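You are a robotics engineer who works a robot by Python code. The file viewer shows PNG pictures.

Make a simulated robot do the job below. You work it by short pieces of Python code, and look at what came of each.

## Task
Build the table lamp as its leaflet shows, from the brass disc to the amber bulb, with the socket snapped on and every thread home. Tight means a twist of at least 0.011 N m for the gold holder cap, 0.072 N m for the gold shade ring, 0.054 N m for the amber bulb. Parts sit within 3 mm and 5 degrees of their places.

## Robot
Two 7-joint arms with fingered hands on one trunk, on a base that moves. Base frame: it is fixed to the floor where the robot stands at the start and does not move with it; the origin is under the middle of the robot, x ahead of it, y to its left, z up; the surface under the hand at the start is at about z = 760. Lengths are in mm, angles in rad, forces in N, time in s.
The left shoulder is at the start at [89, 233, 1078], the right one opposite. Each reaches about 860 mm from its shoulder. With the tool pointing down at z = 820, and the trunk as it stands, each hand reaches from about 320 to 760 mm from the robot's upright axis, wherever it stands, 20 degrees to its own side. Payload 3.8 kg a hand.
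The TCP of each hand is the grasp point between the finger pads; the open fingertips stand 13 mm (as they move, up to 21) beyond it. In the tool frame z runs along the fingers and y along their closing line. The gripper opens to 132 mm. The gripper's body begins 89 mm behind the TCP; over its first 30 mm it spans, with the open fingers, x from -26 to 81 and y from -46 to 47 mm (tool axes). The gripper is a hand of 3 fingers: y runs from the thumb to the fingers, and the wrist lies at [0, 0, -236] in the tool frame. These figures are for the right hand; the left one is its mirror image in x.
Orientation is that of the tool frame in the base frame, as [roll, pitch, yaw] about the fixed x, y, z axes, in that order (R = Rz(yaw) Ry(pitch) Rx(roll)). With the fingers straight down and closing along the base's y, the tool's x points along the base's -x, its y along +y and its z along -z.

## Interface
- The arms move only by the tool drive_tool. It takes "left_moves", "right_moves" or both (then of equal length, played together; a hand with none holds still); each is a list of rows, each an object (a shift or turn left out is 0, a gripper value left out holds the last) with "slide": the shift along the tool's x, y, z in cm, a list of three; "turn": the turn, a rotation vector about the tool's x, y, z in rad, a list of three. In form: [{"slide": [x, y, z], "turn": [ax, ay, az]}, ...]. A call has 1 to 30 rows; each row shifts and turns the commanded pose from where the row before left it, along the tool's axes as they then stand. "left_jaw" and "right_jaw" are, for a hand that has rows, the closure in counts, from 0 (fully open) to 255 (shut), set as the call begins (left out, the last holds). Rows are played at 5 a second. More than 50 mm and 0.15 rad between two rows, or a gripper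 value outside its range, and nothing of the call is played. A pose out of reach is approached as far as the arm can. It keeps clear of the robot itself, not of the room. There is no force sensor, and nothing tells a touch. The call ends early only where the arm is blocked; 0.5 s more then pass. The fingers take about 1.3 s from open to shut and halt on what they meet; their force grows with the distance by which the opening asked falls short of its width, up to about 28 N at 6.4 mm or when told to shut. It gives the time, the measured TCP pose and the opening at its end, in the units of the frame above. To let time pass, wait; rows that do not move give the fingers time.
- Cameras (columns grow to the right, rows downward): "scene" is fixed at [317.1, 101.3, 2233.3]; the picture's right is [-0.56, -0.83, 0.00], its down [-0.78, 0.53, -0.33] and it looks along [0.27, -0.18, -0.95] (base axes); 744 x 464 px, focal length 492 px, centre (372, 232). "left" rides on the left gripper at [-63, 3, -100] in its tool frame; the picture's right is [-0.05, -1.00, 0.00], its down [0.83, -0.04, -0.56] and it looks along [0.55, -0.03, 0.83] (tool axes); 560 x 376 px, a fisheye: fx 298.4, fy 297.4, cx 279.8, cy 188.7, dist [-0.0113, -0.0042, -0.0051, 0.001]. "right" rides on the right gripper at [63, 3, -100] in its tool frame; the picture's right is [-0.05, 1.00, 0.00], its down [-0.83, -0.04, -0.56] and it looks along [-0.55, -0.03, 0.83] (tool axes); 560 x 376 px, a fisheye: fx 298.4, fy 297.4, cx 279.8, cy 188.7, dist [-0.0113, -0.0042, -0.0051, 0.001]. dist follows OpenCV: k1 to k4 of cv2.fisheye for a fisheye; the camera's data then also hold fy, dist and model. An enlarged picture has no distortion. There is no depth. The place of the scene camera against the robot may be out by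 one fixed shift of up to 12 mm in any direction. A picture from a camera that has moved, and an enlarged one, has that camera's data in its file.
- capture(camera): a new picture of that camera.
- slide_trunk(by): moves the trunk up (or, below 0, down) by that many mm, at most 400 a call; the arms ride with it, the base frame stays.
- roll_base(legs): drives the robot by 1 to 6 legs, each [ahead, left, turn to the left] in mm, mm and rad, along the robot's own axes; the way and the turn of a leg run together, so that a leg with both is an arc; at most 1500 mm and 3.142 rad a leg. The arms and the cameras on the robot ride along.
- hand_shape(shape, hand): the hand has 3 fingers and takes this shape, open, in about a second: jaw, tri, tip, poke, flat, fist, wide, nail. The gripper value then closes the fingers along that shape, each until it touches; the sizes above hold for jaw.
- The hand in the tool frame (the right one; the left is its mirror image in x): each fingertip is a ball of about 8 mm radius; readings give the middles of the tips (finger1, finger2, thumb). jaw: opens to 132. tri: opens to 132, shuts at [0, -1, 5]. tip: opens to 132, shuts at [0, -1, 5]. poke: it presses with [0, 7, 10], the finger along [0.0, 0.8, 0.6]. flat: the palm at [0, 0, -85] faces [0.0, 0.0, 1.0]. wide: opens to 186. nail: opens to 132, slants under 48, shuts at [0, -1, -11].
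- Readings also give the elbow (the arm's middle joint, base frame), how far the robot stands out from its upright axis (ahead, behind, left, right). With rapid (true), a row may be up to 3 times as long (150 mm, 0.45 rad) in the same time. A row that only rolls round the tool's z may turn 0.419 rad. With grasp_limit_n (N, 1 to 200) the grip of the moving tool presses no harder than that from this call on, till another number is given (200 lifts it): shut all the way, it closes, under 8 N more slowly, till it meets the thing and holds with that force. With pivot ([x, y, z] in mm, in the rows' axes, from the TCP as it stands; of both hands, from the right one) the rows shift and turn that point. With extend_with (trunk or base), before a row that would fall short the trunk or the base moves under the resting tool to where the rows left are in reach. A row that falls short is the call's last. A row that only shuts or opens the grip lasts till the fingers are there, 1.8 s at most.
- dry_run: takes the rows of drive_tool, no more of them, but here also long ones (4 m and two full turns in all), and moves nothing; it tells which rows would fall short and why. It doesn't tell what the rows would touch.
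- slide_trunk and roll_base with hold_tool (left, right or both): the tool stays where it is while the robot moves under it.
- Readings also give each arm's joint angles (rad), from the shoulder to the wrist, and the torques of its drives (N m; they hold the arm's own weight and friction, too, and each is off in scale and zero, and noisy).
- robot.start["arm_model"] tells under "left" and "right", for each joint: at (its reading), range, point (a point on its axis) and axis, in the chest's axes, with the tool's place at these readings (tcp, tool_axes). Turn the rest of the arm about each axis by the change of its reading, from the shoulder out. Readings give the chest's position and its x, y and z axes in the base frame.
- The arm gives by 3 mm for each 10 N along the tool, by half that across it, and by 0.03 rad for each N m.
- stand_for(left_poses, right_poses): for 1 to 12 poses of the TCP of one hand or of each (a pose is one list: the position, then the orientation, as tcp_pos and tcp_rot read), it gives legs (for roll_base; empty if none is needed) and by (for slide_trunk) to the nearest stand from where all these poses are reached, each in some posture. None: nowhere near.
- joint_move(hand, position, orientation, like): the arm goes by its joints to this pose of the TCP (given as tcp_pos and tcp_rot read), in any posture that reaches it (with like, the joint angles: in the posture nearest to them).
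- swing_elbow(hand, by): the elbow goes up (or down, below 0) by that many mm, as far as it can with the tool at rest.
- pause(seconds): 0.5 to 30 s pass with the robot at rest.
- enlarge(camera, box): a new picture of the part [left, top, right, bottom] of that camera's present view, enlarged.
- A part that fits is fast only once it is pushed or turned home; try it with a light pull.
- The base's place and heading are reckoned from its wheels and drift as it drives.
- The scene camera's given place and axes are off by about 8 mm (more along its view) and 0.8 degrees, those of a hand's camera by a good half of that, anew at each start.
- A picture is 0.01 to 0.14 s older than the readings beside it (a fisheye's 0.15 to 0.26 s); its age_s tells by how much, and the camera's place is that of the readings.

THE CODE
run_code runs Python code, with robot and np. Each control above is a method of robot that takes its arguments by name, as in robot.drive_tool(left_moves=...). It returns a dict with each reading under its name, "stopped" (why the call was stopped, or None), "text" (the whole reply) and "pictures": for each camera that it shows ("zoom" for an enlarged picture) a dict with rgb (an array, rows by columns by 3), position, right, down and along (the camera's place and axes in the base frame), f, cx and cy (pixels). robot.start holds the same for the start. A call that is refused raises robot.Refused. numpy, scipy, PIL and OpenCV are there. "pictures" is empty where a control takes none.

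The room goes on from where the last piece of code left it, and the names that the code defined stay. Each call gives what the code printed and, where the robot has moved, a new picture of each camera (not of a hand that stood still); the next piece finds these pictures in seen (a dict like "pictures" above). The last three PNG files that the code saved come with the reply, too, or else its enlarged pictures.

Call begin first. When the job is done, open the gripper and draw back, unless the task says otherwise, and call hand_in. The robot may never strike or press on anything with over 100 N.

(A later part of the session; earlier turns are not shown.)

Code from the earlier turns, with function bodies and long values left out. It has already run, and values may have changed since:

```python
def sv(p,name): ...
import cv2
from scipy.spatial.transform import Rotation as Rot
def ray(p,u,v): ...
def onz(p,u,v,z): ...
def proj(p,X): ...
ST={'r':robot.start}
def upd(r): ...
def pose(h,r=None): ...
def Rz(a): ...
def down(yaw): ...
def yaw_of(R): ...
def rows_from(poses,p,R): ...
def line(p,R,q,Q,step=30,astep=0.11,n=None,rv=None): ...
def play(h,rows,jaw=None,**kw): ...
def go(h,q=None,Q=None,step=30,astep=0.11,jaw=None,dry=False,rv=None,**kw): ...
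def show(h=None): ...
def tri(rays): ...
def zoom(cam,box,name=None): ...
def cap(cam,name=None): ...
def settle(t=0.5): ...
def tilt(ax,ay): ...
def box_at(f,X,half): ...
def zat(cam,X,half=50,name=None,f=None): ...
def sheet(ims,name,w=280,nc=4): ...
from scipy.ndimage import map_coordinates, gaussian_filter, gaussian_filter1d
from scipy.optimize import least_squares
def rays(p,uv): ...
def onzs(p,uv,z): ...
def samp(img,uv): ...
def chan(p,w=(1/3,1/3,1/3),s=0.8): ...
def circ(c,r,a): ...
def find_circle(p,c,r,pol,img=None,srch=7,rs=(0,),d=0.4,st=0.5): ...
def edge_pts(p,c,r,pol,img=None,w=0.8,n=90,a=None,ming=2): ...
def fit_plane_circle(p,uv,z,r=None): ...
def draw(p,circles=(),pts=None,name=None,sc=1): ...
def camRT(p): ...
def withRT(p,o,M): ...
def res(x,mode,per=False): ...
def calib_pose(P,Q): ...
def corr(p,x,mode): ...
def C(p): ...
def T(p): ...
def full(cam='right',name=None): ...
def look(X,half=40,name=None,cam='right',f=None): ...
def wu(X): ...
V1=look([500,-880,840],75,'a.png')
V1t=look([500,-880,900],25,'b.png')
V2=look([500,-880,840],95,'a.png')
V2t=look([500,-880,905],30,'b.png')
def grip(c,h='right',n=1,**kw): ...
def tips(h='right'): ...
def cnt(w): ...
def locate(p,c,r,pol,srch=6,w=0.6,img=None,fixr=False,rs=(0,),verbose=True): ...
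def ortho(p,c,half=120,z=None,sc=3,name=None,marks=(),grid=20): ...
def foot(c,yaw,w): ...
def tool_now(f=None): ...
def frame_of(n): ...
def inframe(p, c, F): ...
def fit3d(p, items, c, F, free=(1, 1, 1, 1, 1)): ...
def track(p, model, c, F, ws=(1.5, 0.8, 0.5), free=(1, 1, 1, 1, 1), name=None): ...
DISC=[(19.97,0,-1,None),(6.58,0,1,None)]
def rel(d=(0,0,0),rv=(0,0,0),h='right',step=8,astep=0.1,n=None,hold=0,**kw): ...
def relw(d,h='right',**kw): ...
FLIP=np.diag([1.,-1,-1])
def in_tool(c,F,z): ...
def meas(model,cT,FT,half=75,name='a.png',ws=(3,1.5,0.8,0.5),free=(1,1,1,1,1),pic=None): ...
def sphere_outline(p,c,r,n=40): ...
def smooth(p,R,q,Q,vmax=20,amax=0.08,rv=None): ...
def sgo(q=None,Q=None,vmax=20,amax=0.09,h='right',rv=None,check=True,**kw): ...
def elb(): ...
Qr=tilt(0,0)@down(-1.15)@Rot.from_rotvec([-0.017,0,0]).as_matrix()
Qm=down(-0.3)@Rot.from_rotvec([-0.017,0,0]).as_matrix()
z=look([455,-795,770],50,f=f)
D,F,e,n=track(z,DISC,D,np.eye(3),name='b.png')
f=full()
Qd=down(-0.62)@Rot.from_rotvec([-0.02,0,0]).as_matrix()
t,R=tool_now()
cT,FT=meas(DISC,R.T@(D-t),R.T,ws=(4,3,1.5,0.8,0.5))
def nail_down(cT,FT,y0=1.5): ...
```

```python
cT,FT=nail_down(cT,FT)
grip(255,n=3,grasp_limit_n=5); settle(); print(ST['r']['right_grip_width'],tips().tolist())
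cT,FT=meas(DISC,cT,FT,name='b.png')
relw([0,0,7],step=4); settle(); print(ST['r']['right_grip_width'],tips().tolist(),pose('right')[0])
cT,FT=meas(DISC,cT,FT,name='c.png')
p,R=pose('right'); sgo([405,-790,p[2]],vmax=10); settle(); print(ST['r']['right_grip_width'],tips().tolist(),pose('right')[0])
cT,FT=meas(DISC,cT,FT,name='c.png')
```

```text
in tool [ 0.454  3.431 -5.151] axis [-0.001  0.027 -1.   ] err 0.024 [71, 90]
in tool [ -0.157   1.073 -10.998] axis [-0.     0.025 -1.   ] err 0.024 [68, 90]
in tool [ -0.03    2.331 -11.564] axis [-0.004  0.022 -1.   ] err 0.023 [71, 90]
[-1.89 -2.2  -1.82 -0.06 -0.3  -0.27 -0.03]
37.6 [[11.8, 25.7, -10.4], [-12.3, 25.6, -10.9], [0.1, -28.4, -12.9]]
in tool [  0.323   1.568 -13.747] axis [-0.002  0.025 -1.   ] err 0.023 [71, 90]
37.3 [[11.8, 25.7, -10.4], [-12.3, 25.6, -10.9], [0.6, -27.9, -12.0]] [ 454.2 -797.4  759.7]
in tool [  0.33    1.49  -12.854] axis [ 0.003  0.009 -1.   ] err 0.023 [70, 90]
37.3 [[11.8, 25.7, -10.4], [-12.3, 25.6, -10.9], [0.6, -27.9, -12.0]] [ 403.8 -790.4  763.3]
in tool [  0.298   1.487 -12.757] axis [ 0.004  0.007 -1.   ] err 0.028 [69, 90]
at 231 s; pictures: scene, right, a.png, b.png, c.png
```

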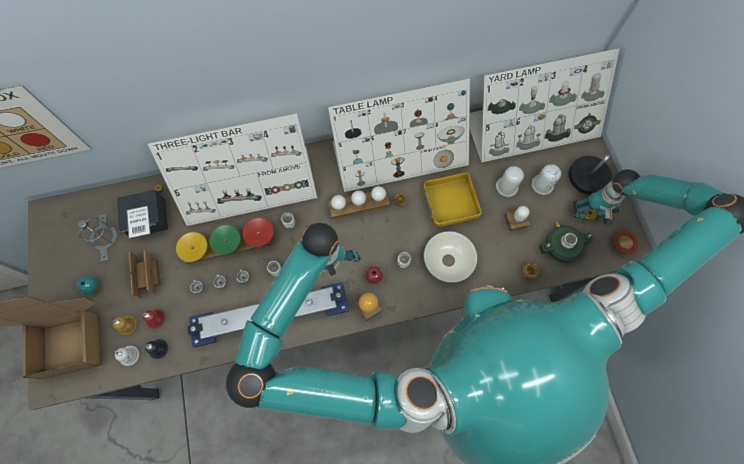

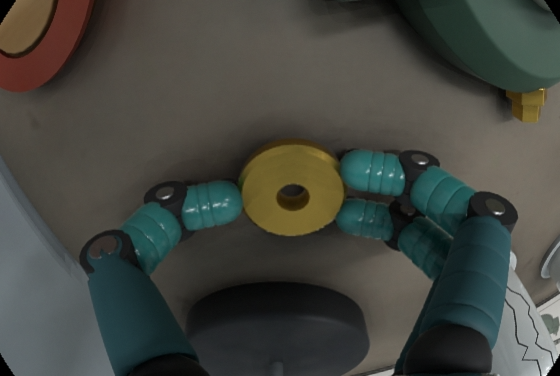

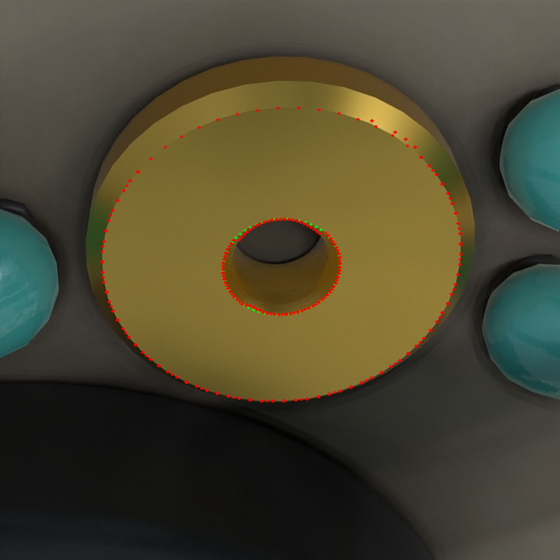

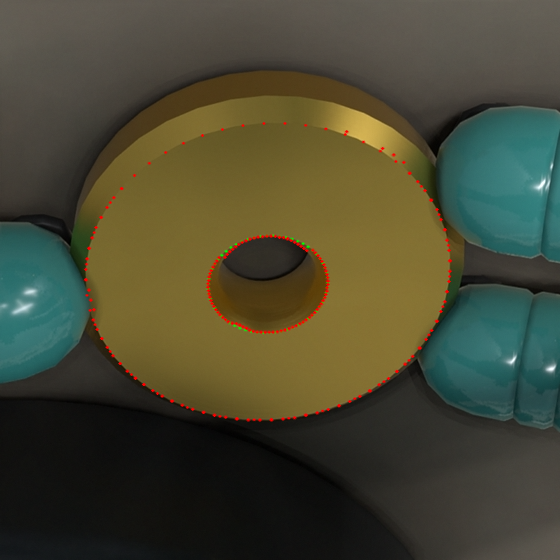

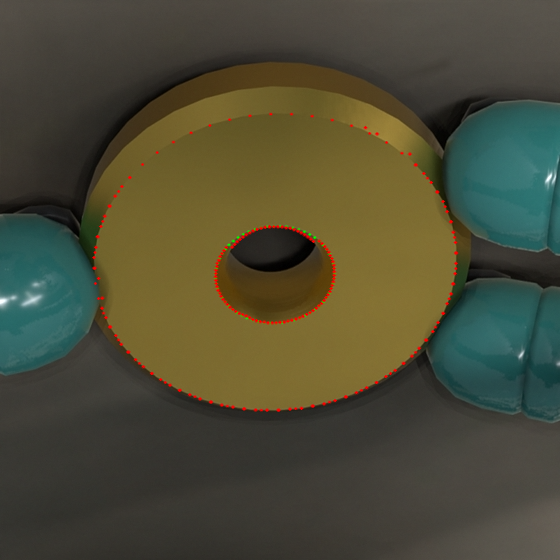

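```python
def wiggle(n=3,a=15):
    rows=[]
    for k in range(n): rows+=[{'slide':[s*a/10,0,0],'turn':[0,0,s*0.05]} for s in (1,-1,-1,1)]
    play('right',rows); settle()
def chk():
    global cT,FT
    cT,FT=meas(DISC,cT,FT,name='c.png'); print('     ',ST['r']['right_grip_width'],tips().tolist(),pose('right')[0][2]); return ST['r']['right_grip_width']>30
for N in (5,5,10,10,18,18):
    grip(255,n=2,grasp_limit_n=N); settle(); print('N',N)
    if not chk(): break
    wiggle()
    if not chk(): break
```

```text
N 5
in tool [  0.293   1.485 -12.754] axis [ 0.003  0.007 -1.   ] err 0.027 [68, 90]
      37.3 [[11.8, 25.7, -10.4], [-12.3, 25.6, -10.9], [0.6, -27.9, -12.0]] 763.2
in tool [-0.128  1.664 -8.249] axis [ 0.002  0.026 -1.   ] err 0.031 [67, 90]
      36.3 [[11.8, 25.7, -10.4], [-12.3, 25.6, -10.9], [0.4, -27.1, -13.0]] 761.7
N 5
in tool [-0.152  1.627 -8.182] axis [ 0.001  0.025 -1.   ] err 0.029 [69, 90]
      36.3 [[11.8, 25.7, -10.4], [-12.3, 25.6, -10.9], [0.4, -27.1, -13.0]] 761.7
in tool [-0.1    1.709 -8.544] axis [ 0.001  0.024 -1.   ] err 0.027 [68, 90]
      36.3 [[11.8, 25.7, -10.4], [-11.4, 25.4, -11.4], [0.4, -27.1, -13.0]] 761.9
N 10
in tool [-0.085  1.729 -8.363] axis [ 0.002  0.019 -1.   ] err 0.027 [68, 90]
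      35.8 [[11.8, 25.7, -10.4], [-11.4, 25.4, -11.4], [0.4, -27.1, -13.0]] 762.1
in tool [-0.082  1.377 -8.036] axis [ 0.004  0.005 -1.   ] err 0.030 [66, 90]
      35.2 [[11.6, 24.3, -11.2], [-11.4, 25.4, -11.4], [1.0, -26.9, -11.9]] 763.1
N 10
in tool [-0.069  1.367 -8.063] axis [ 0.004  0.005 -1.   ] err 0.027 [66, 90]
      35.2 [[11.6, 24.3, -11.2], [-11.4, 25.4, -11.4], [1.0, -26.9, -11.9]] 763.1
in tool [-0.131  1.622 -8.159] axis [ 0.    0.02 -1.  ] err 0.029 [66, 90]
      35.7 [[12.4, 26.4, -11.4], [-11.4, 25.4, -11.4], [1.0, -26.9, -11.9]] 762.3
N 18
in tool [-0.147  1.7   -8.135] axis [-0.     0.023 -1.   ] err 0.035 [64, 90]
      35.2 [[12.4, 26.4, -11.4], [-11.4, 25.4, -11.4], [1.0, -26.9, -11.9]] 762.3
in tool [-0.182  1.596 -8.013] axis [-0.001  0.022 -1.   ] err 0.026 [65, 90]
      35.1 [[12.4, 26.4, -11.4], [-11.4, 25.4, -11.4], [1.0, -26.9, -11.9]] 761.2
N 18
in tool [-0.196  1.599 -7.99 ] axis [-0.     0.022 -1.   ] err 0.032 [63, 90]
      35.1 [[12.4, 26.4, -11.4], [-11.4, 25.4, -11.4], [1.0, -26.9, -11.9]] 761.2
in tool [-0.198  1.278 -7.86 ] axis [ 0.002  0.018 -1.   ] err 0.030 [67, 90]
      34.5 [[11.7, 24.9, -11.6], [-11.4, 25.4, -11.4], [1.0, -26.9, -11.9]] 762.9
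at 257 s; pictures: scene, right, c.png
```

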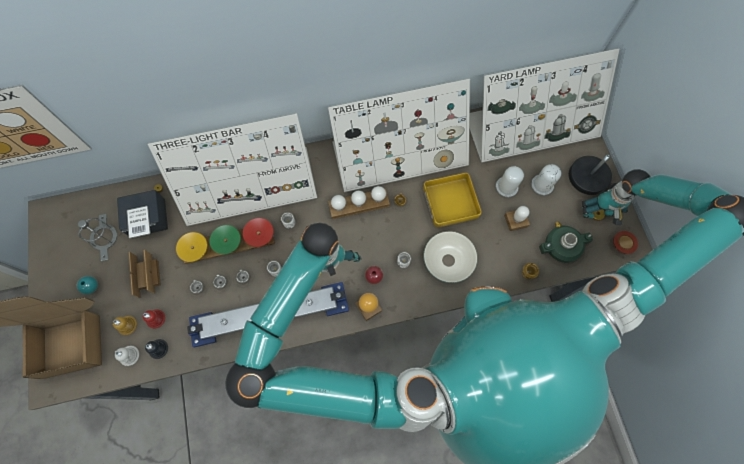

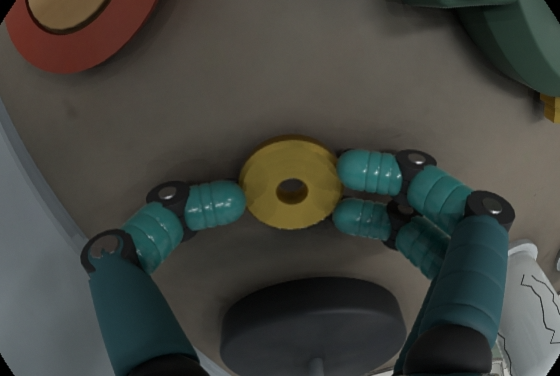

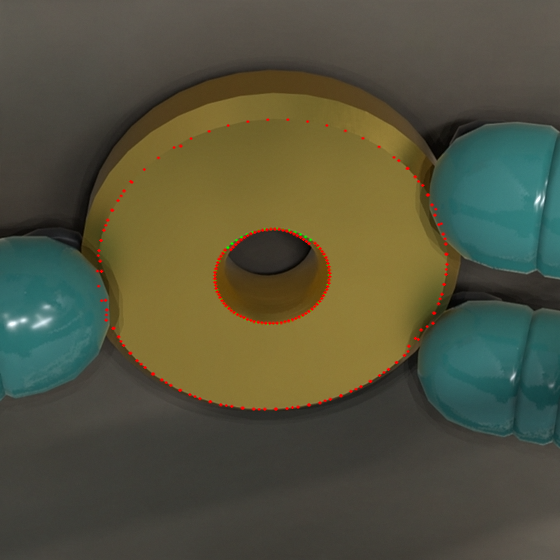

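```python
relw([0,0,7],step=4); settle(); chk()
wiggle(); chk()
wiggle(); chk()
```

```text
in tool [-0.151  0.853 -7.488] axis [ 0.007 -0.002 -1.   ] err 0.028 [64, 90]
      33.6 [[11.7, 24.9, -11.6], [-11.4, 25.4, -11.4], [1.0, -26.9, -11.9]] 768.4
in tool [-0.211  0.81  -7.385] axis [ 0.005 -0.002 -1.   ] err 0.031 [62, 90]
      33.4 [[11.7, 24.9, -11.6], [-11.4, 25.4, -11.4], [1.0, -26.9, -11.9]] 768.3
in tool [-0.233  0.789 -7.339] axis [ 0.006 -0.002 -1.   ] err 0.035 [62, 90]
      33.4 [[11.7, 24.9, -11.6], [-11.4, 25.4, -11.4], [1.0, -26.9, -11.9]] 767.2
at 265 s; pictures: scene, right, c.png
```

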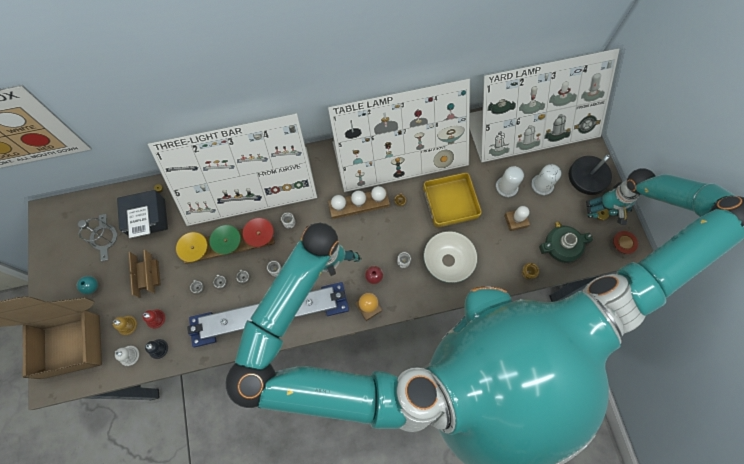

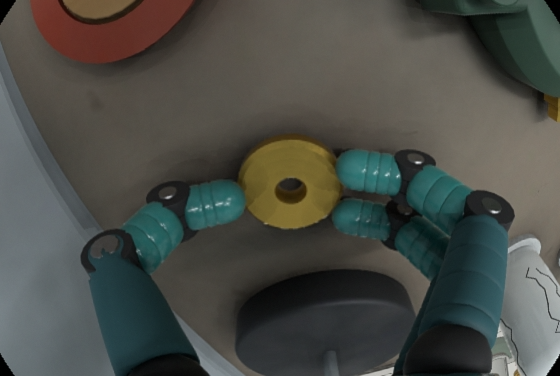

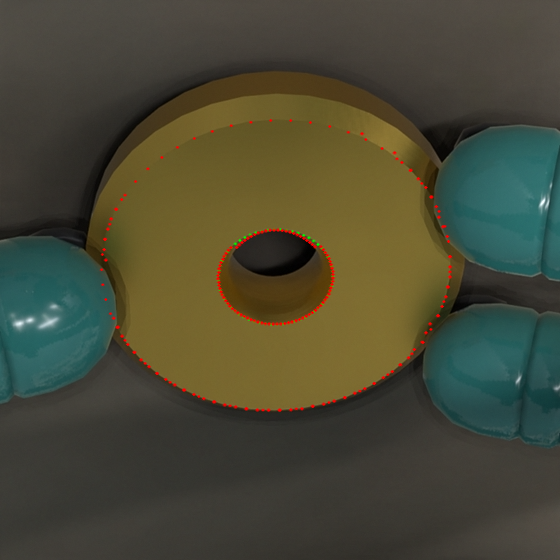

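```python
relw([0,0,-5.5],step=3); grip(cnt(49),n=3); settle(); chk()
rel([cT[0],cT[1]-1.3,cT[2]+13+1.0],n=3); settle(); chk()
grip(255,n=3,grasp_limit_n=20); settle(); chk()
relw([0,0,9],step=4); settle(); chk()
wiggle(); chk()
wiggle(); chk()
```

```text
in tool [-0.141  1.22  -8.297] axis [ 0.003  0.027 -1.   ] err 0.022 [70, 90]
      49.0 [[11.9, 33.1, -10.2], [-11.9, 32.9, -10.2], [-0.2, -34.2, -10.9]] 761.8
in tool [  0.096   1.316 -12.223] axis [ 0.002  0.023 -1.   ] err 0.022 [67, 90]
      49.0 [[11.9, 33.1, -10.2], [-11.9, 32.9, -10.2], [0.2, -33.3, -11.9]] 758.1
in tool [  0.166   1.413 -13.171] axis [ 0.003  0.025 -1.   ] err 0.025 [60, 90]
      34.6 [[12.1, 25.5, -11.2], [-12.0, 24.3, -10.6], [0.5, -27.8, -12.8]] 757.0
in tool [  0.187   1.04  -12.478] axis [ 0.01  -0.013 -1.   ] err 0.031 [59, 89]
      33.8 [[12.1, 25.5, -11.2], [-11.8, 23.5, -10.8], [0.5, -27.8, -12.8]] 765.8
in tool [  0.156   1.078 -12.392] axis [ 0.004 -0.012 -1.   ] err 0.027 [59, 90]
      33.5 [[12.1, 25.5, -11.2], [-12.1, 25.8, -10.7], [0.5, -27.8, -12.8]] 766.6
in tool [  0.128   1.066 -12.337] axis [ 0.005 -0.012 -1.   ] err 0.029 [60, 90]
      33.5 [[12.1, 25.5, -11.2], [-11.8, 24.3, -10.6], [0.5, -27.8, -12.8]] 766.2
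at 279 s; pictures: scene, right, c.png
```

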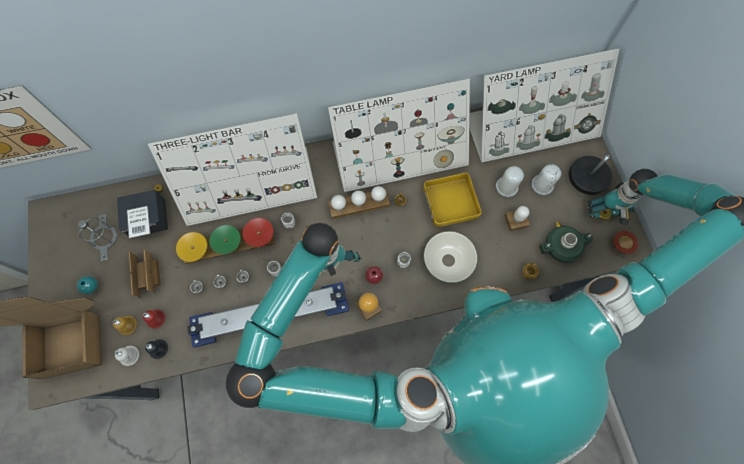

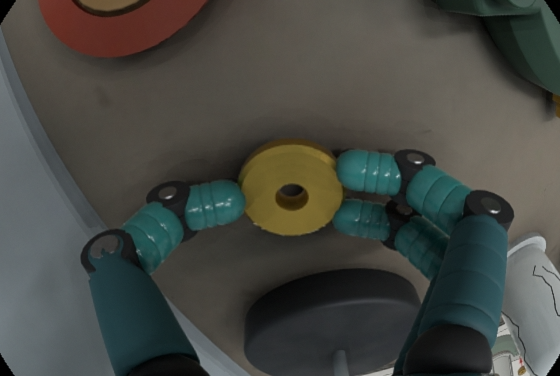

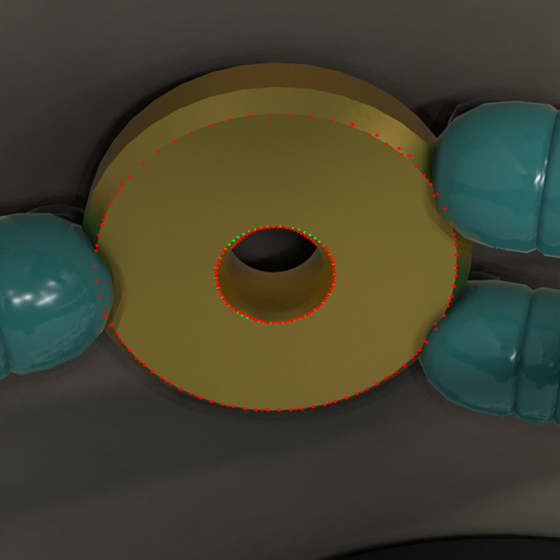

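```python
def level(FT,yaw):
    n=FT[:,2]/np.linalg.norm(FT[:,2]); a=np.cross(n,[0,0,-1.]); s=np.linalg.norm(a)
    A=np.eye(3) if s<1e-9 else Rot.from_rotvec(a/s*np.arcsin(s)).as_matrix()
    return down(yaw)@A
p,R=pose('right')
sgo([p[0],p[1],850],level(FT,-0.9),vmax=15); settle(); chk()
Qr=level(FT,-1.15)
sgo([430,-810,925],Qr,vmax=15); settle(); ok=chk()
if ok and cT[2]<-11:
    sgo(np.array([503,-879.5,925])+Qr@[32,0,0],Qr,vmax=12); settle(); chk(); elb()
    V=look([503,-879.5,830],110,'b.png'); Vt=look([503,-879.5,901],25,'a.png')
```

```text
in tool [  0.17    1.235 -12.411] axis [ 0.01   0.004 -1.   ] err 0.024 [58, 90]
      33.5 [[12.1, 25.5, -11.2], [-11.1, 24.5, -11.5], [0.5, -27.8, -12.8]] 849.3
in tool [  0.094   1.244 -12.331] axis [ 0.012  0.002 -1.   ] err 0.043 [50, 90]
      33.5 [[12.1, 25.5, -11.2], [-11.1, 24.5, -11.5], [0.5, -27.8, -12.8]] 925.3
in tool [ -0.002   1.278 -12.143] axis [ 0.015 -0.006 -1.   ] err 0.035 [40, 90]
      33.3 [[12.1, 25.5, -11.2], [-11.1, 24.5, -11.5], [0.5, -27.8, -12.8]] 923.8
elbow wu [ 473.7   -628.687] q [1.11, 1.789, -1.232, 1.438, -1.264, 1.272, 2.478]
at 287 s; pictures: scene, right, c.png, b.png, a.png
```

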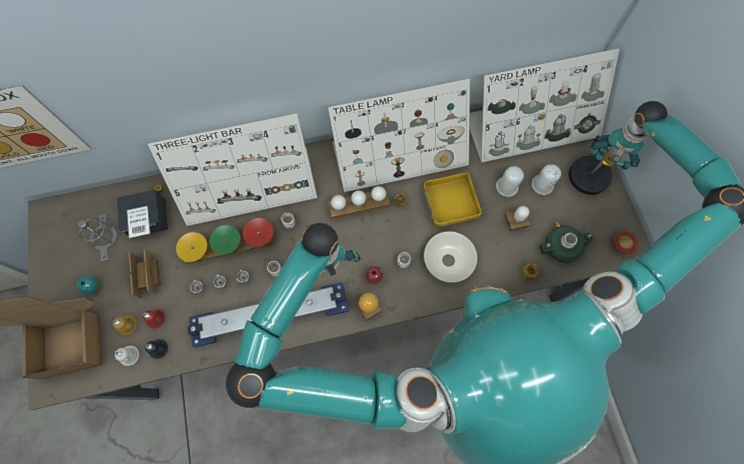

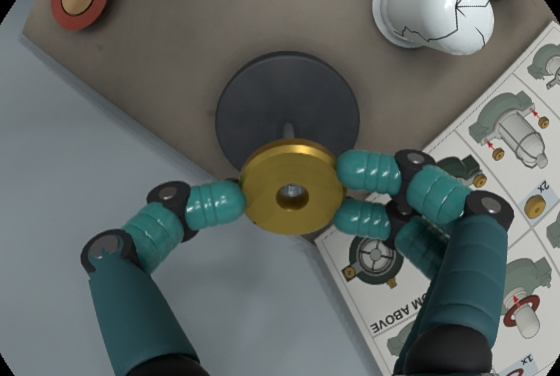

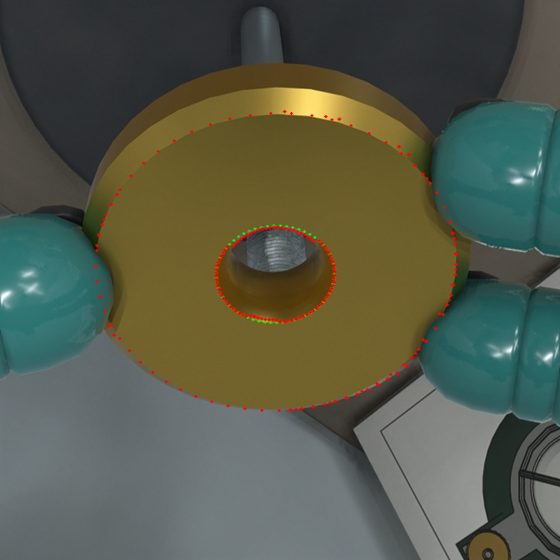

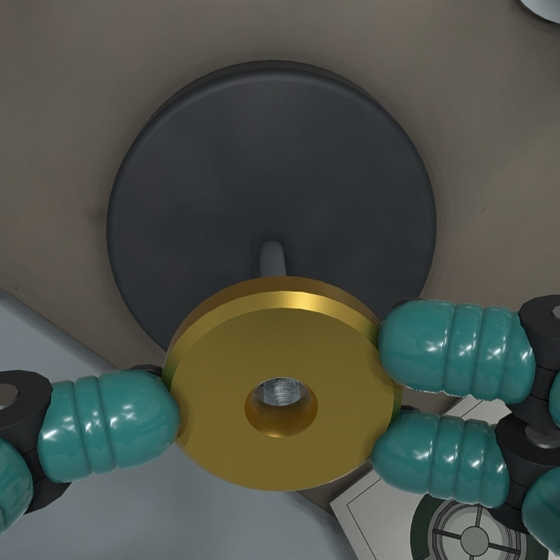

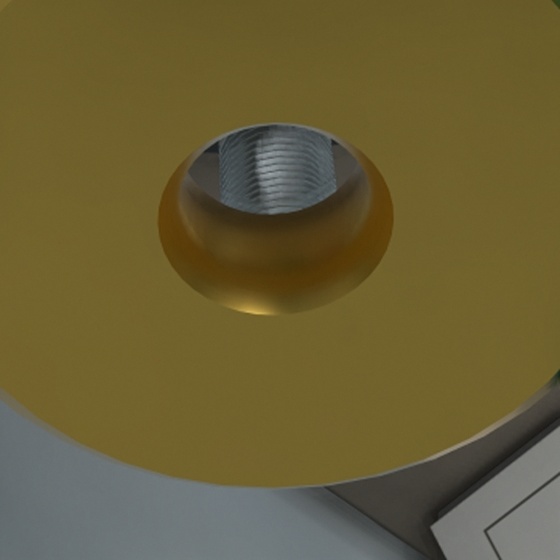

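```python
def sil_res(q,uv,prof):
    # q: picture in the part's frame; prof: (r,h) points. signed gap (mm, horizontal) of each ray to the solid
    d=rays(q,uv); o=np.array(q['position']); prof=np.array(prof,float)
    t=(prof[None,:,1]-o[2])/d[:,2:]
    return (np.hypot(o[0]+d[:,:1]*t,o[1]+d[:,1:2]*t)-prof[None,:,0]).min(1)
def sil_pts(q,prof,n=120):
    a=np.linspace(0,2*np.pi,360,endpoint=False)
    P=np.vstack([proj(q,circ([0,0,h],r,a)) for r,h in prof]).astype('f4')
    H=cv2.convexHull(P)[:,0].astype(float); H=np.vstack([H,H[:1]])
    s=np.r_[0,np.cumsum(np.linalg.norm(np.diff(H,axis=0),axis=1))]; k=np.linspace(0,s[-1],n,endpoint=False)
    f=lambda k: np.stack([np.interp(k%s[-1],s,H[:,0]),np.interp(k%s[-1],s,H[:,1])],1)
    X=f(k); t=f(k+3)-f(k-3); t/=np.linalg.norm(t,axis=1,keepdims=True); N=np.stack([t[:,1],-t[:,0]],1)
    if np.mean(np.sum((X-X.mean(0))*N,1))<0: N=-N
    return X,N
def line_edges(img,X,N,wpx,pol,ming=1.0):
    t=np.arange(-wpx,wpx+0.01,0.25); m=len(t)
    V=np.stack([samp(img,X+N*s) for s in t],1); ok=~np.isnan(V).any(1); V=np.nan_to_num(V)
    D=gaussian_filter1d(V,2,axis=1,order=1,mode='nearest')*4; D=np.abs(D) if pol==0 else pol*D
    k=np.argmax(D,1); ok&=(k>1)&(k<m-2); k=np.clip(k,1,m-2); i=np.arange(len(X))
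    y0,y1,y2=D[i,k-1],D[i,k],D[i,k+1]; off=0.5*(y0-y2)/np.minimum(y0-2*y1+y2,-1e-9); ok&=y1>ming
    return (X+N*(t[k]+off*0.25)[:,None])[ok]
def fit_sil(p,prof,c,F,pol,img=None,ws=(10,5,2.5),free=(1,1,1,0,0),keep=None,name=None,fs=0.15,ming=1.0):
    img=chan(p) if img is None else img; free=np.array(free,bool); c=np.array(c,float)
    for w in ws:
        X,N=sil_pts(inframe(p,c,F),prof)
        if keep is not None: m=keep(X,N); X,N=X[m],N[m]
        uv=line_edges(img,X,N,w,pol,ming)
        def un(x):
            y=np.zeros(5); y[free]=x; return c+F@y[:3],F@Rot.from_rotvec([y[3],y[4],0]).as_matrix()
        s=least_squares(lambda x: sil_res(inframe(p,*un(x)),uv,prof),np.zeros(free.sum()),loss='cauchy',f_scale=fs,x_scale=np.array([1,1,1,.01,.01])[free])
        c,F=un(s.x)
    if name: draw(p,pts=uv[np.abs(s.fun)<0.4],name=name)
    return c,F,np.median(np.abs(s.fun)),int((np.abs(s.fun)<0.4).sum())
def fillet(R,h,f): return [(R-f+f*np.cos(a),h-f+f*np.sin(a)) for a in np.linspace(0,np.pi/2,7)]
RB=(1,0,-1)
for fl in (1.5,3):
  BASE=[(65,-25)]+fillet(65,0,fl)
  for nm,pp in (('V1',V1),('V2',V2),('V',V)):
    c,F,e,n=fit_sil(pp,BASE,[503,-879.5,785],np.eye(3),1,img=chan(pp,(1.5,0,-1)),name={'V1':'a','V2':'b','V':'c'}[nm]+'.png'); print(fl,nm,c,e,n)
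    if nm!='V':
        pt={'V1':(V1t,310,298),'V2':(V2t,297,290)}[nm]; o,d=ray(*pt)
        t=np.dot(c[:2]-o[:2],d[:2])/np.dot(d[:2],d[:2]); print('    tip',o+d*t-c)
```

```text
1.5 V1 [ 502.808 -878.12   787.544] 0.06292730315501416 104
    tip [  0.376   0.169 116.637]
1.5 V2 [ 500.987 -879.213  787.577] 0.06576482545077056 116
    tip [  0.087   0.299 116.843]
1.5 V [ 502.827 -878.321  786.87 ] 0.05039327302634433 89
3 V1 [ 502.662 -877.765  789.037] 0.06526494711366837 103
    tip [  0.365   0.164 115.561]
3 V2 [ 500.878 -879.181  788.918] 0.043412871516849805 117
    tip [  0.087   0.299 115.704]
3 V [ 502.784 -878.229  788.146] 0.04269675344166046 89
at 287 s; pictures: a.png, b.png, c.png
```

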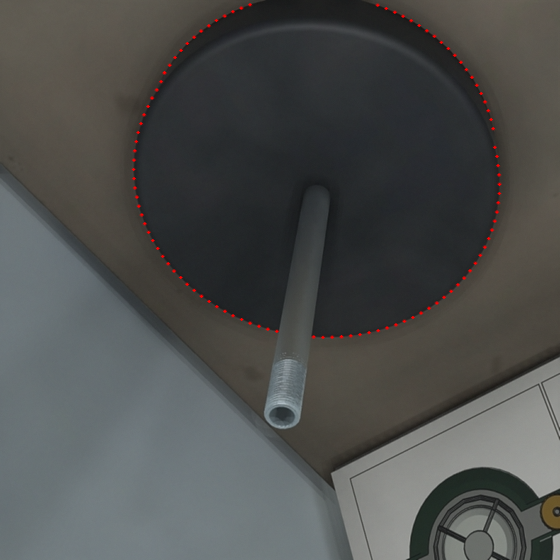

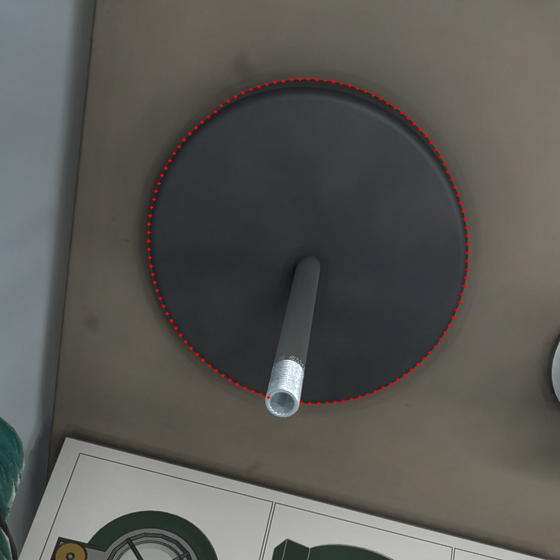

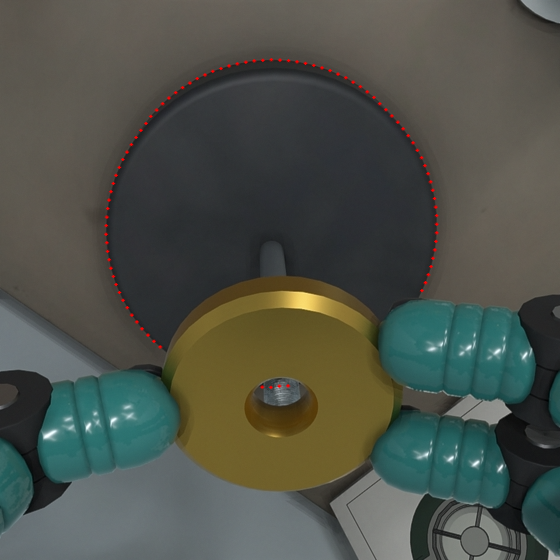

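```python
E=[]
for pp in (V1,V2,V):
    img=chan(pp,(1.5,0,-1)); c,F,e,n=fit_sil(pp,BASE,[503,-879.5,787],np.eye(3),1,img=img)
    X,N=sil_pts(inframe(pp,c,F),BASE,240); uv=line_edges(img,X,N,2.5,1); uv=uv[np.abs(sil_res(inframe(pp,c,F),uv,BASE))<0.5]; E.append((pp,uv))
def f(x):
    prof=[(x[0],0)]+fillet(x[0],x[1],x[2]); out=[]
    for k,(pp,uv) in enumerate(E):
        c=np.array([x[3],x[4],759.8])+x[6+3*k:9+3*k]; out+= [sil_res(inframe(pp,c,np.eye(3)),uv,prof)/0.15,x[6+3*k:9+3*k]/0.7]
        if k<2:
            pt=[(V1t,310,298),(V2t,297,290)][k]; out.append((onz(*pt,c[2]+x[5])-c)[:2]/0.25)
    return np.concatenate(out)
s=least_squares(f,[65,27,3,502,-878,143]+[0]*9,loss='soft_l1'); print(s.x)
RBASE,HB,FB,HT=s.x[0],s.x[1],s.x[2],s.x[5]
BASE=[(RBASE,0)]+fillet(RBASE,HB,FB)   # origin: table level under the rod
LAMP=np.array([s.x[3],s.x[4],759.8])
def lamp(name='b.png',guess=None,half=110):
    f=full(); g=LAMP if guess is None else guess
    z=look(g+[0,0,25],half,f=f)
    c,F,e,n=fit_sil(z,BASE,g,np.eye(3),1,img=chan(z,(1.5,0,-1)),name=name,ws=(14,7,3,2.5))
    cT,FT=in_tool(c,F,z); print('lamp',c,'err %.3f n %d'%(e,n),'| tip in tool',cT+FT[:,2]*HT,'axis',FT[:,2])
    return c,cT,FT[:,2]
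c,lT,aT=lamp()
```

```text
[  66.063   25.775    4.932  503.272 -879.785  141.859    0.494   -0.421    0.013   -0.878    0.158    0.087    0.147    0.216    0.15 ]
lamp [ 503.412 -879.556  760.005] err 0.035 n 87 | tip in tool [-30.955   2.195  22.226] axis [ 0.009  0.003 -1.   ]
at 287 s; pictures: b.png
```

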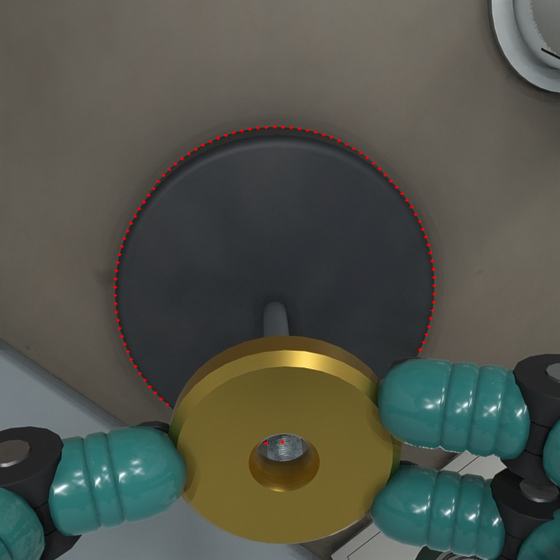

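```python
def servo(part_fn,gap,tol=0.5,iters=5,hr=None):
    # part_fn -> (entry point, axis) in the tool frame; puts it gap above the point hr on the lamp's axis
    global LAMP
    for k in range(iters):
        e,ax=part_fn(); c,lT,aT=lamp(); LAMP=c
        tgt=lT+aT*((HT if hr is None else hr)+gap); d=tgt-e; lat=d-aT*(d@aT)
        print('  off',d,'tilt',np.cross(ax,aT))
        if np.linalg.norm(lat)<tol and abs(d@aT)<1.5: break
        if k<iters-1: rel(d,step=6,hold=1); settle()
    return d,aT
def disc_fn():
    global cT,FT
    cT,FT=meas(DISC,cT,FT,name='a.png'); return cT-10*FT[:,2],FT[:,2]
d,aT=servo(disc_fn,12,tol=2,iters=2)
d,aT=servo(disc_fn,4,iters=6)
zoom('right',[262,165,322,225],'c.png');
```

```text
in tool [ -0.005   1.278 -12.166] axis [ 0.01  -0.006 -1.   ] err 0.040 [39, 90]
lamp [ 503.405 -879.553  759.944] err 0.031 n 88 | tip in tool [-30.951   2.189  22.288] axis [ 0.009  0.003 -1.   ]
  off [-30.735   0.885  12.455] tilt [0.009 0.001 0.   ]
in tool [  0.134   1.283 -12.441] axis [-0.024 -0.002 -1.   ] err 0.035 [29, 90]
lamp [ 503.528 -879.958  761.194] err 0.029 n 101 | tip in tool [-0.693  2.915 10.397] axis [ 0.009  0.004 -1.   ]
  off [-0.952  1.657  0.842] tilt [ 0.005 -0.033 -0.   ]
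in tool [  0.146   1.28  -12.451] axis [-0.025 -0.004 -1.   ] err 0.039 [28, 90]
lamp [ 503.532 -879.96   761.194] err 0.031 n 100 | tip in tool [-0.696  2.918 10.396] axis [ 0.009  0.004 -1.   ]
  off [-1.054  1.611  8.851] tilt [ 0.008 -0.034 -0.   ]
in tool [  0.019   1.283 -12.174] axis [ 0.013 -0.003 -1.   ] err 0.020 [34, 86]
lamp [ 502.678 -879.465  760.37 ] err 0.029 n 99 | tip in tool [1.042 1.153 1.27 ] axis [ 0.009  0.002 -1.   ]
  off [ 1.192 -0.151 -0.556] tilt [0.005 0.004 0.   ]
in tool [  0.003   1.285 -12.103] axis [ 0.019 -0.004 -1.   ] err 0.027 [33, 82]
lamp [ 502.434 -879.654  760.31 ] err 0.029 n 99 | tip in tool [-0.186  0.939  1.989] axis [ 0.009  0.003 -1.   ]
  off [ 0.036 -0.371  0.093] tilt [0.006 0.01  0.   ]
at 292 s; pictures: scene, right, a.png, b.png, c.png
```

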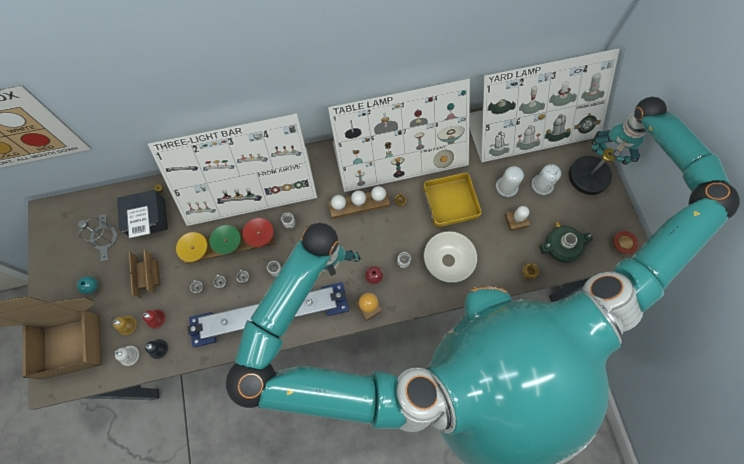

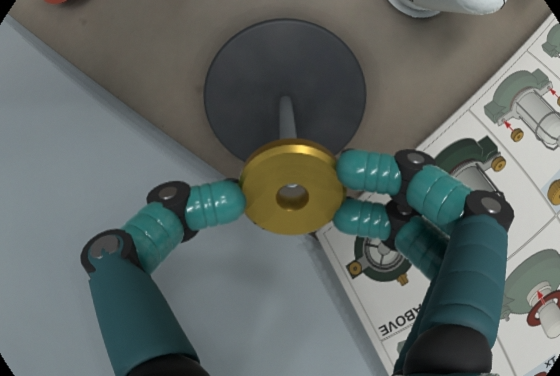

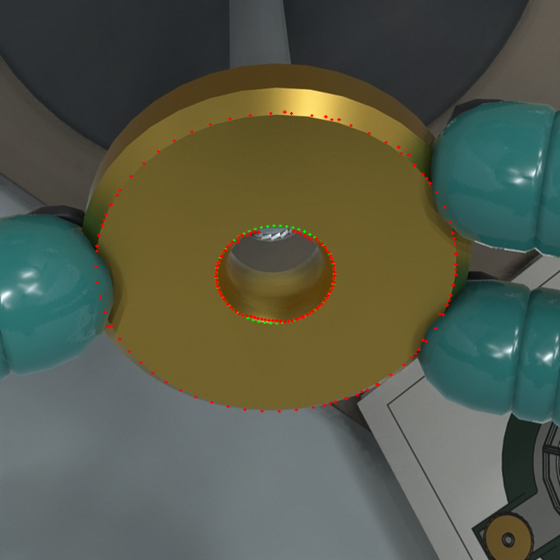

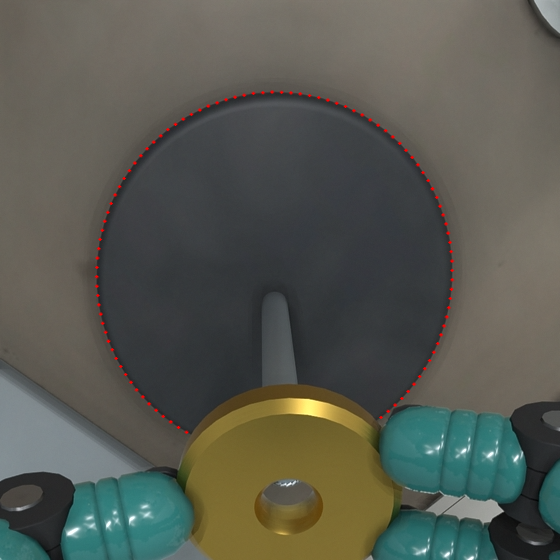

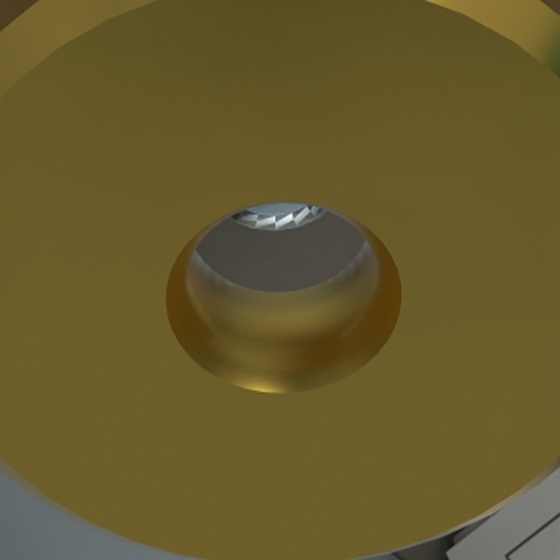

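```python
def tq(): return np.array(ST['r']['right_joint torques'])
t0=tq()
rel(-aT*9+[0,-0.3,0],step=2); settle(); print(tq()-t0)
e,ax=disc_fn(); c,lT,aT=lamp(); zoom('right',[262,165,322,225],'c.png');
```

```text
[-0.02  0.47 -0.17  0.    0.05  0.2  -0.02]
in tool [ -0.363   1.246 -11.801] axis [ 0.001 -0.04  -0.999] err 0.096 [35, 81]
lamp [ 503.348 -878.706  760.502] err 0.025 n 95 | tip in tool [-0.825  1.229 -7.126] axis [ 0.009  0.002 -1.   ]
at 293 s; pictures: scene, right, a.png, b.png, c.png
```

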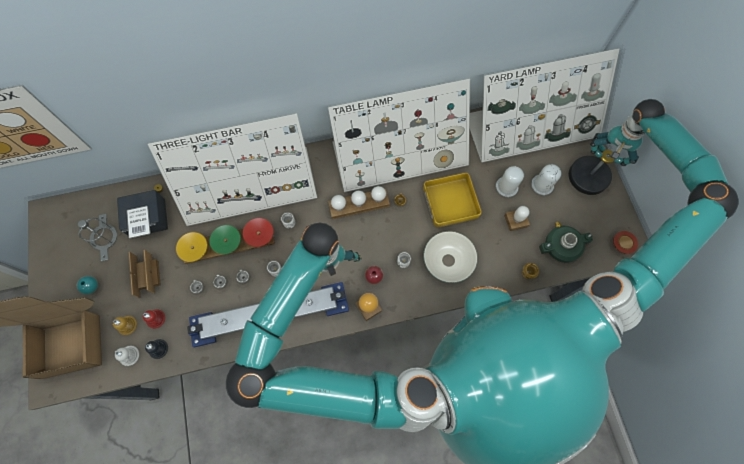

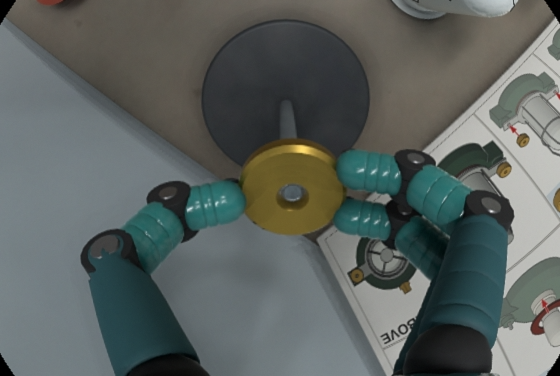

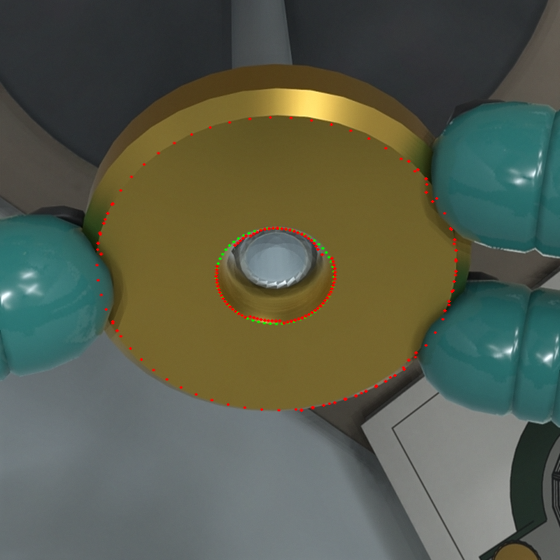

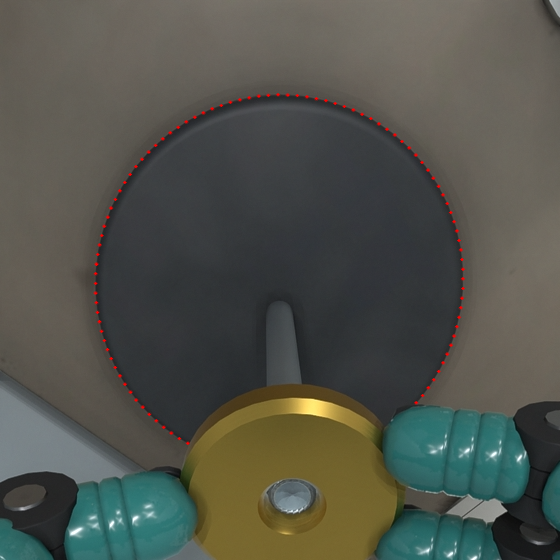

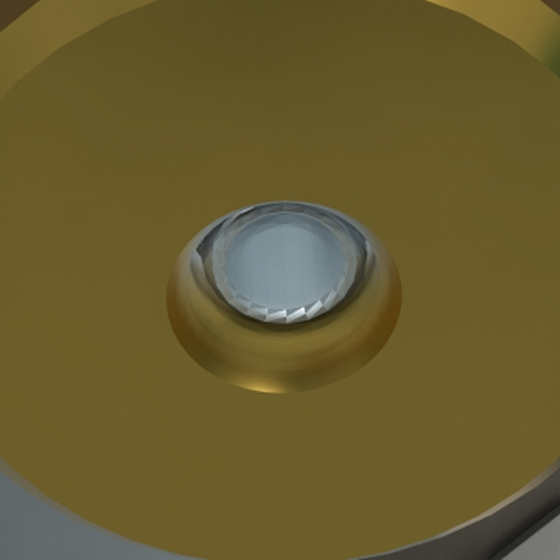

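```python
cT=np.array([0,1.28,-12.1]); FT=FLIP.copy()
def along_rod(dist,ref,step=3):
    global LAMP
    c,lT,aT=lamp(); LAMP=c
    d=lT-ref; lat=d-aT*(d@aT); print('   lat',lat)
    rel(-aT*dist+0.7*lat,step=step); settle(); print('   dq',tq()-t0)
for dist in (15,25,25):
    along_rod(dist,cT)
c,lT,aT=lamp(); show('right')
```

```text
lamp [ 503.348 -878.708  760.505] err 0.029 n 96 | tip in tool [-0.827  1.229 -7.129] axis [ 0.009  0.002 -1.   ]
   lat [-0.781 -0.041 -0.007]
   dq [ 0.47  1.09 -0.22  0.04 -0.02  0.01  0.01]
lamp [ 502.852 -879.44   759.512] err 0.027 n 93 | tip in tool [  0.275   0.358 -22.112] axis [ 0.009  0.003 -1.   ]
   lat [ 0.185 -0.948 -0.001]
   dq [ 0.51  1.62 -0.15  0.13  0.    0.03  0.01]
lamp [ 503.435 -879.693  760.599] err 0.028 n 85 | tip in tool [  0.446   1.049 -48.306] axis [ 0.009  0.002 -1.   ]
   lat [ 0.113 -0.307  0.   ]
   dq [ 0.59  1.8  -0.15  0.33  0.11  0.04 -0.02]
lamp [ 502.884 -879.382  760.334] err 0.038 n 78 | tip in tool [ -0.34    1.029 -74.857] axis [ 0.009  0.002 -1.   ]
right p [ 503.8 -879.3  827.6] yaw -1.154 z [-0.001  0.009 -1.   ] w 33.3 elb [257.4, -761.8, 1185.8] q [0.99, 1.583, -1.264, 1.194, -1.267, 1.131, 2.367]
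at 301 s; pictures: scene, right, b.png
```

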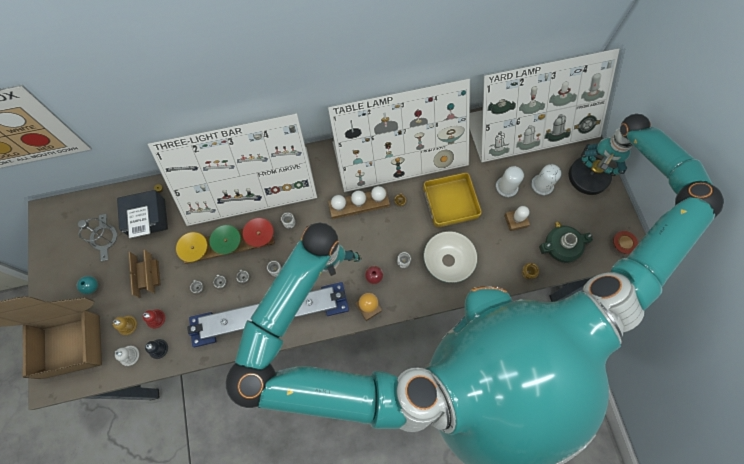

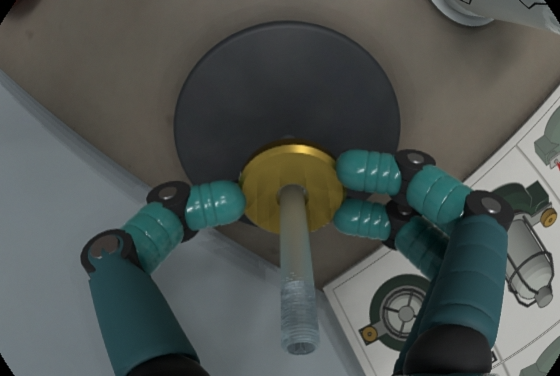

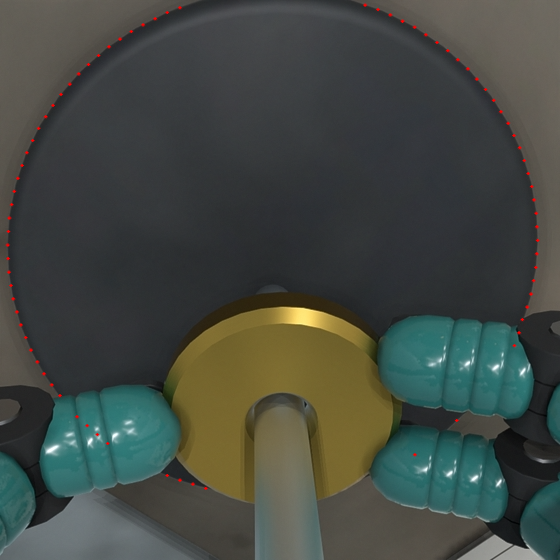

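```python
rel(-aT*5,step=2.5); settle(); print(tq()-t0)
grip(cnt(56),n=4); settle(1); show('right')
c,lT,aT=lamp(); 
relw([0,0,110],step=12); settle()
c,lT,aT=lamp(); z=look(c+[0,0,HB+10],60)
cc,F,e,n=track(z,DISC,c+[0,0,HB+10],np.eye(3),name='a.png'); print(cc-c,F[:,2],e,n)
```

```text
[ 0.63  1.24 -0.14  0.47  0.22 -0.15 -0.03]
right p [ 502.2 -877.8  822.5] yaw -1.154 z [-0.001  0.009 -1.   ] w 55.9 elb [260.5, -757.9, 1182.2] q [0.984, 1.576, -1.265, 1.189, -1.269, 1.122, 2.367]
lamp [ 502.61  -878.964  760.345] err 0.047 n 78 | tip in tool [ -0.571   0.49  -79.121] axis [ 0.009  0.002 -1.   ]
lamp [ 502.88  -879.961  760.357] err 0.035 n 117 | tip in tool [-2.46   1.64  33.043] axis [ 0.009  0.002 -1.   ]
[ 0.138  0.306 35.769] [0.004 0.005 1.   ] 0.03683716652805025 [74, 64]
at 308 s; pictures: scene, right, b.png, a.png
```

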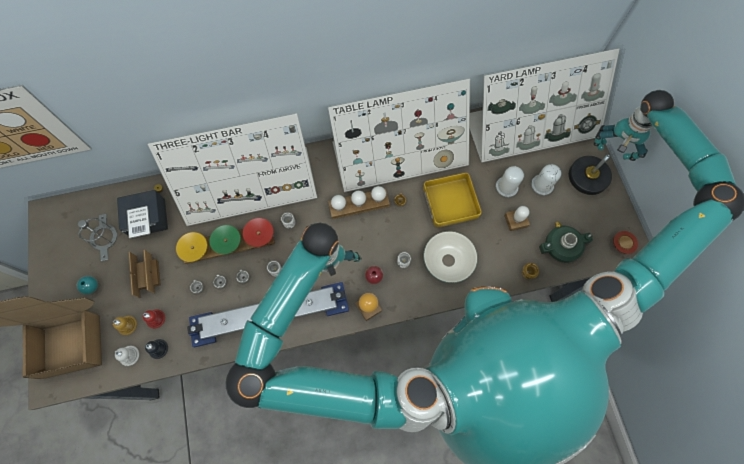

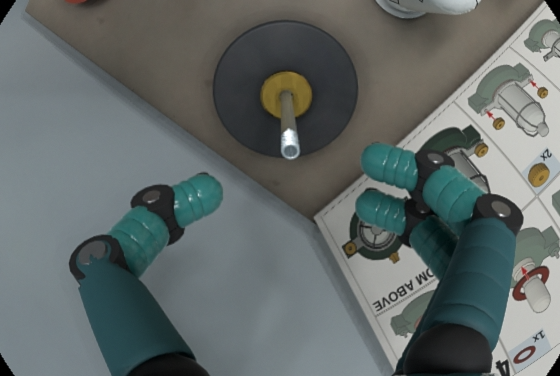

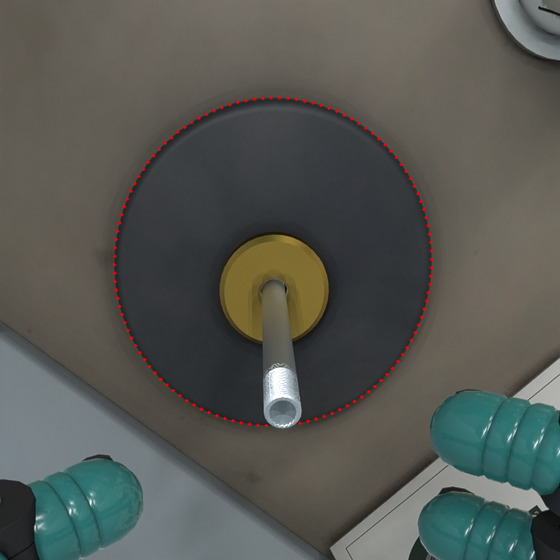

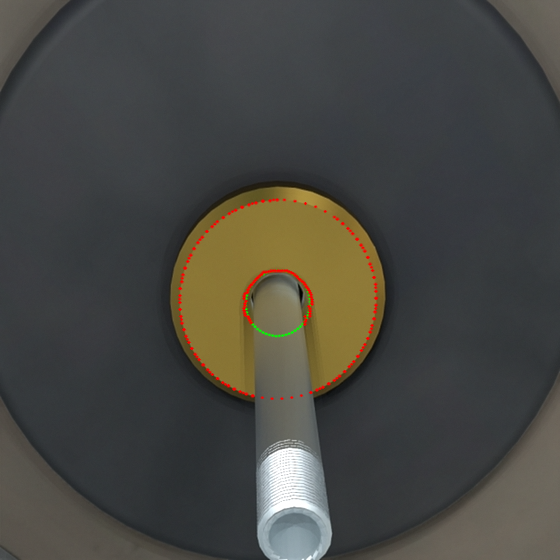

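```python
def rb(x,y,z):
    bx,by,h=ST['r']['robot x, y, heading']; return np.array([bx,by,0])+Rz(h)@np.array([x,y,0])+[0,0,z]
def hd(): return ST['r']['robot x, y, heading'][2]
sgo([490,-800,980],down(-0.5),vmax=30); upd(robot.hand_shape(shape='jaw',hand='right'))
sgo(rb(330,430,1050),down(hd()),h='left',vmax=35)
sgo([540,-520,980],down(0.1),vmax=35); elb()
print(go('right',[600,-120,930],down(0.6),dry=True))
print(robot.stand_for(right_poses=[[619,-111,790,np.pi,0,np.pi+0.6],[619,-111,930,np.pi,0,np.pi+0.6]])['text'])
```

```text
elbow wu [ 570.507 -571.836] q [1.424, 1.436, -1.079, 2.15, -1.445, 1.543, 2.367]
every row is in reach
right fingertips at the last pose, as now bent (base frame): [[549.0, -66.0, 927.0], [569.0, -53.0, 927.0], [642.0, -182.0, 928.0]]
legs: [[75.0, 75.0, 0.0]]
by: 0.0
at 316 s; pictures: scene, right, left
```

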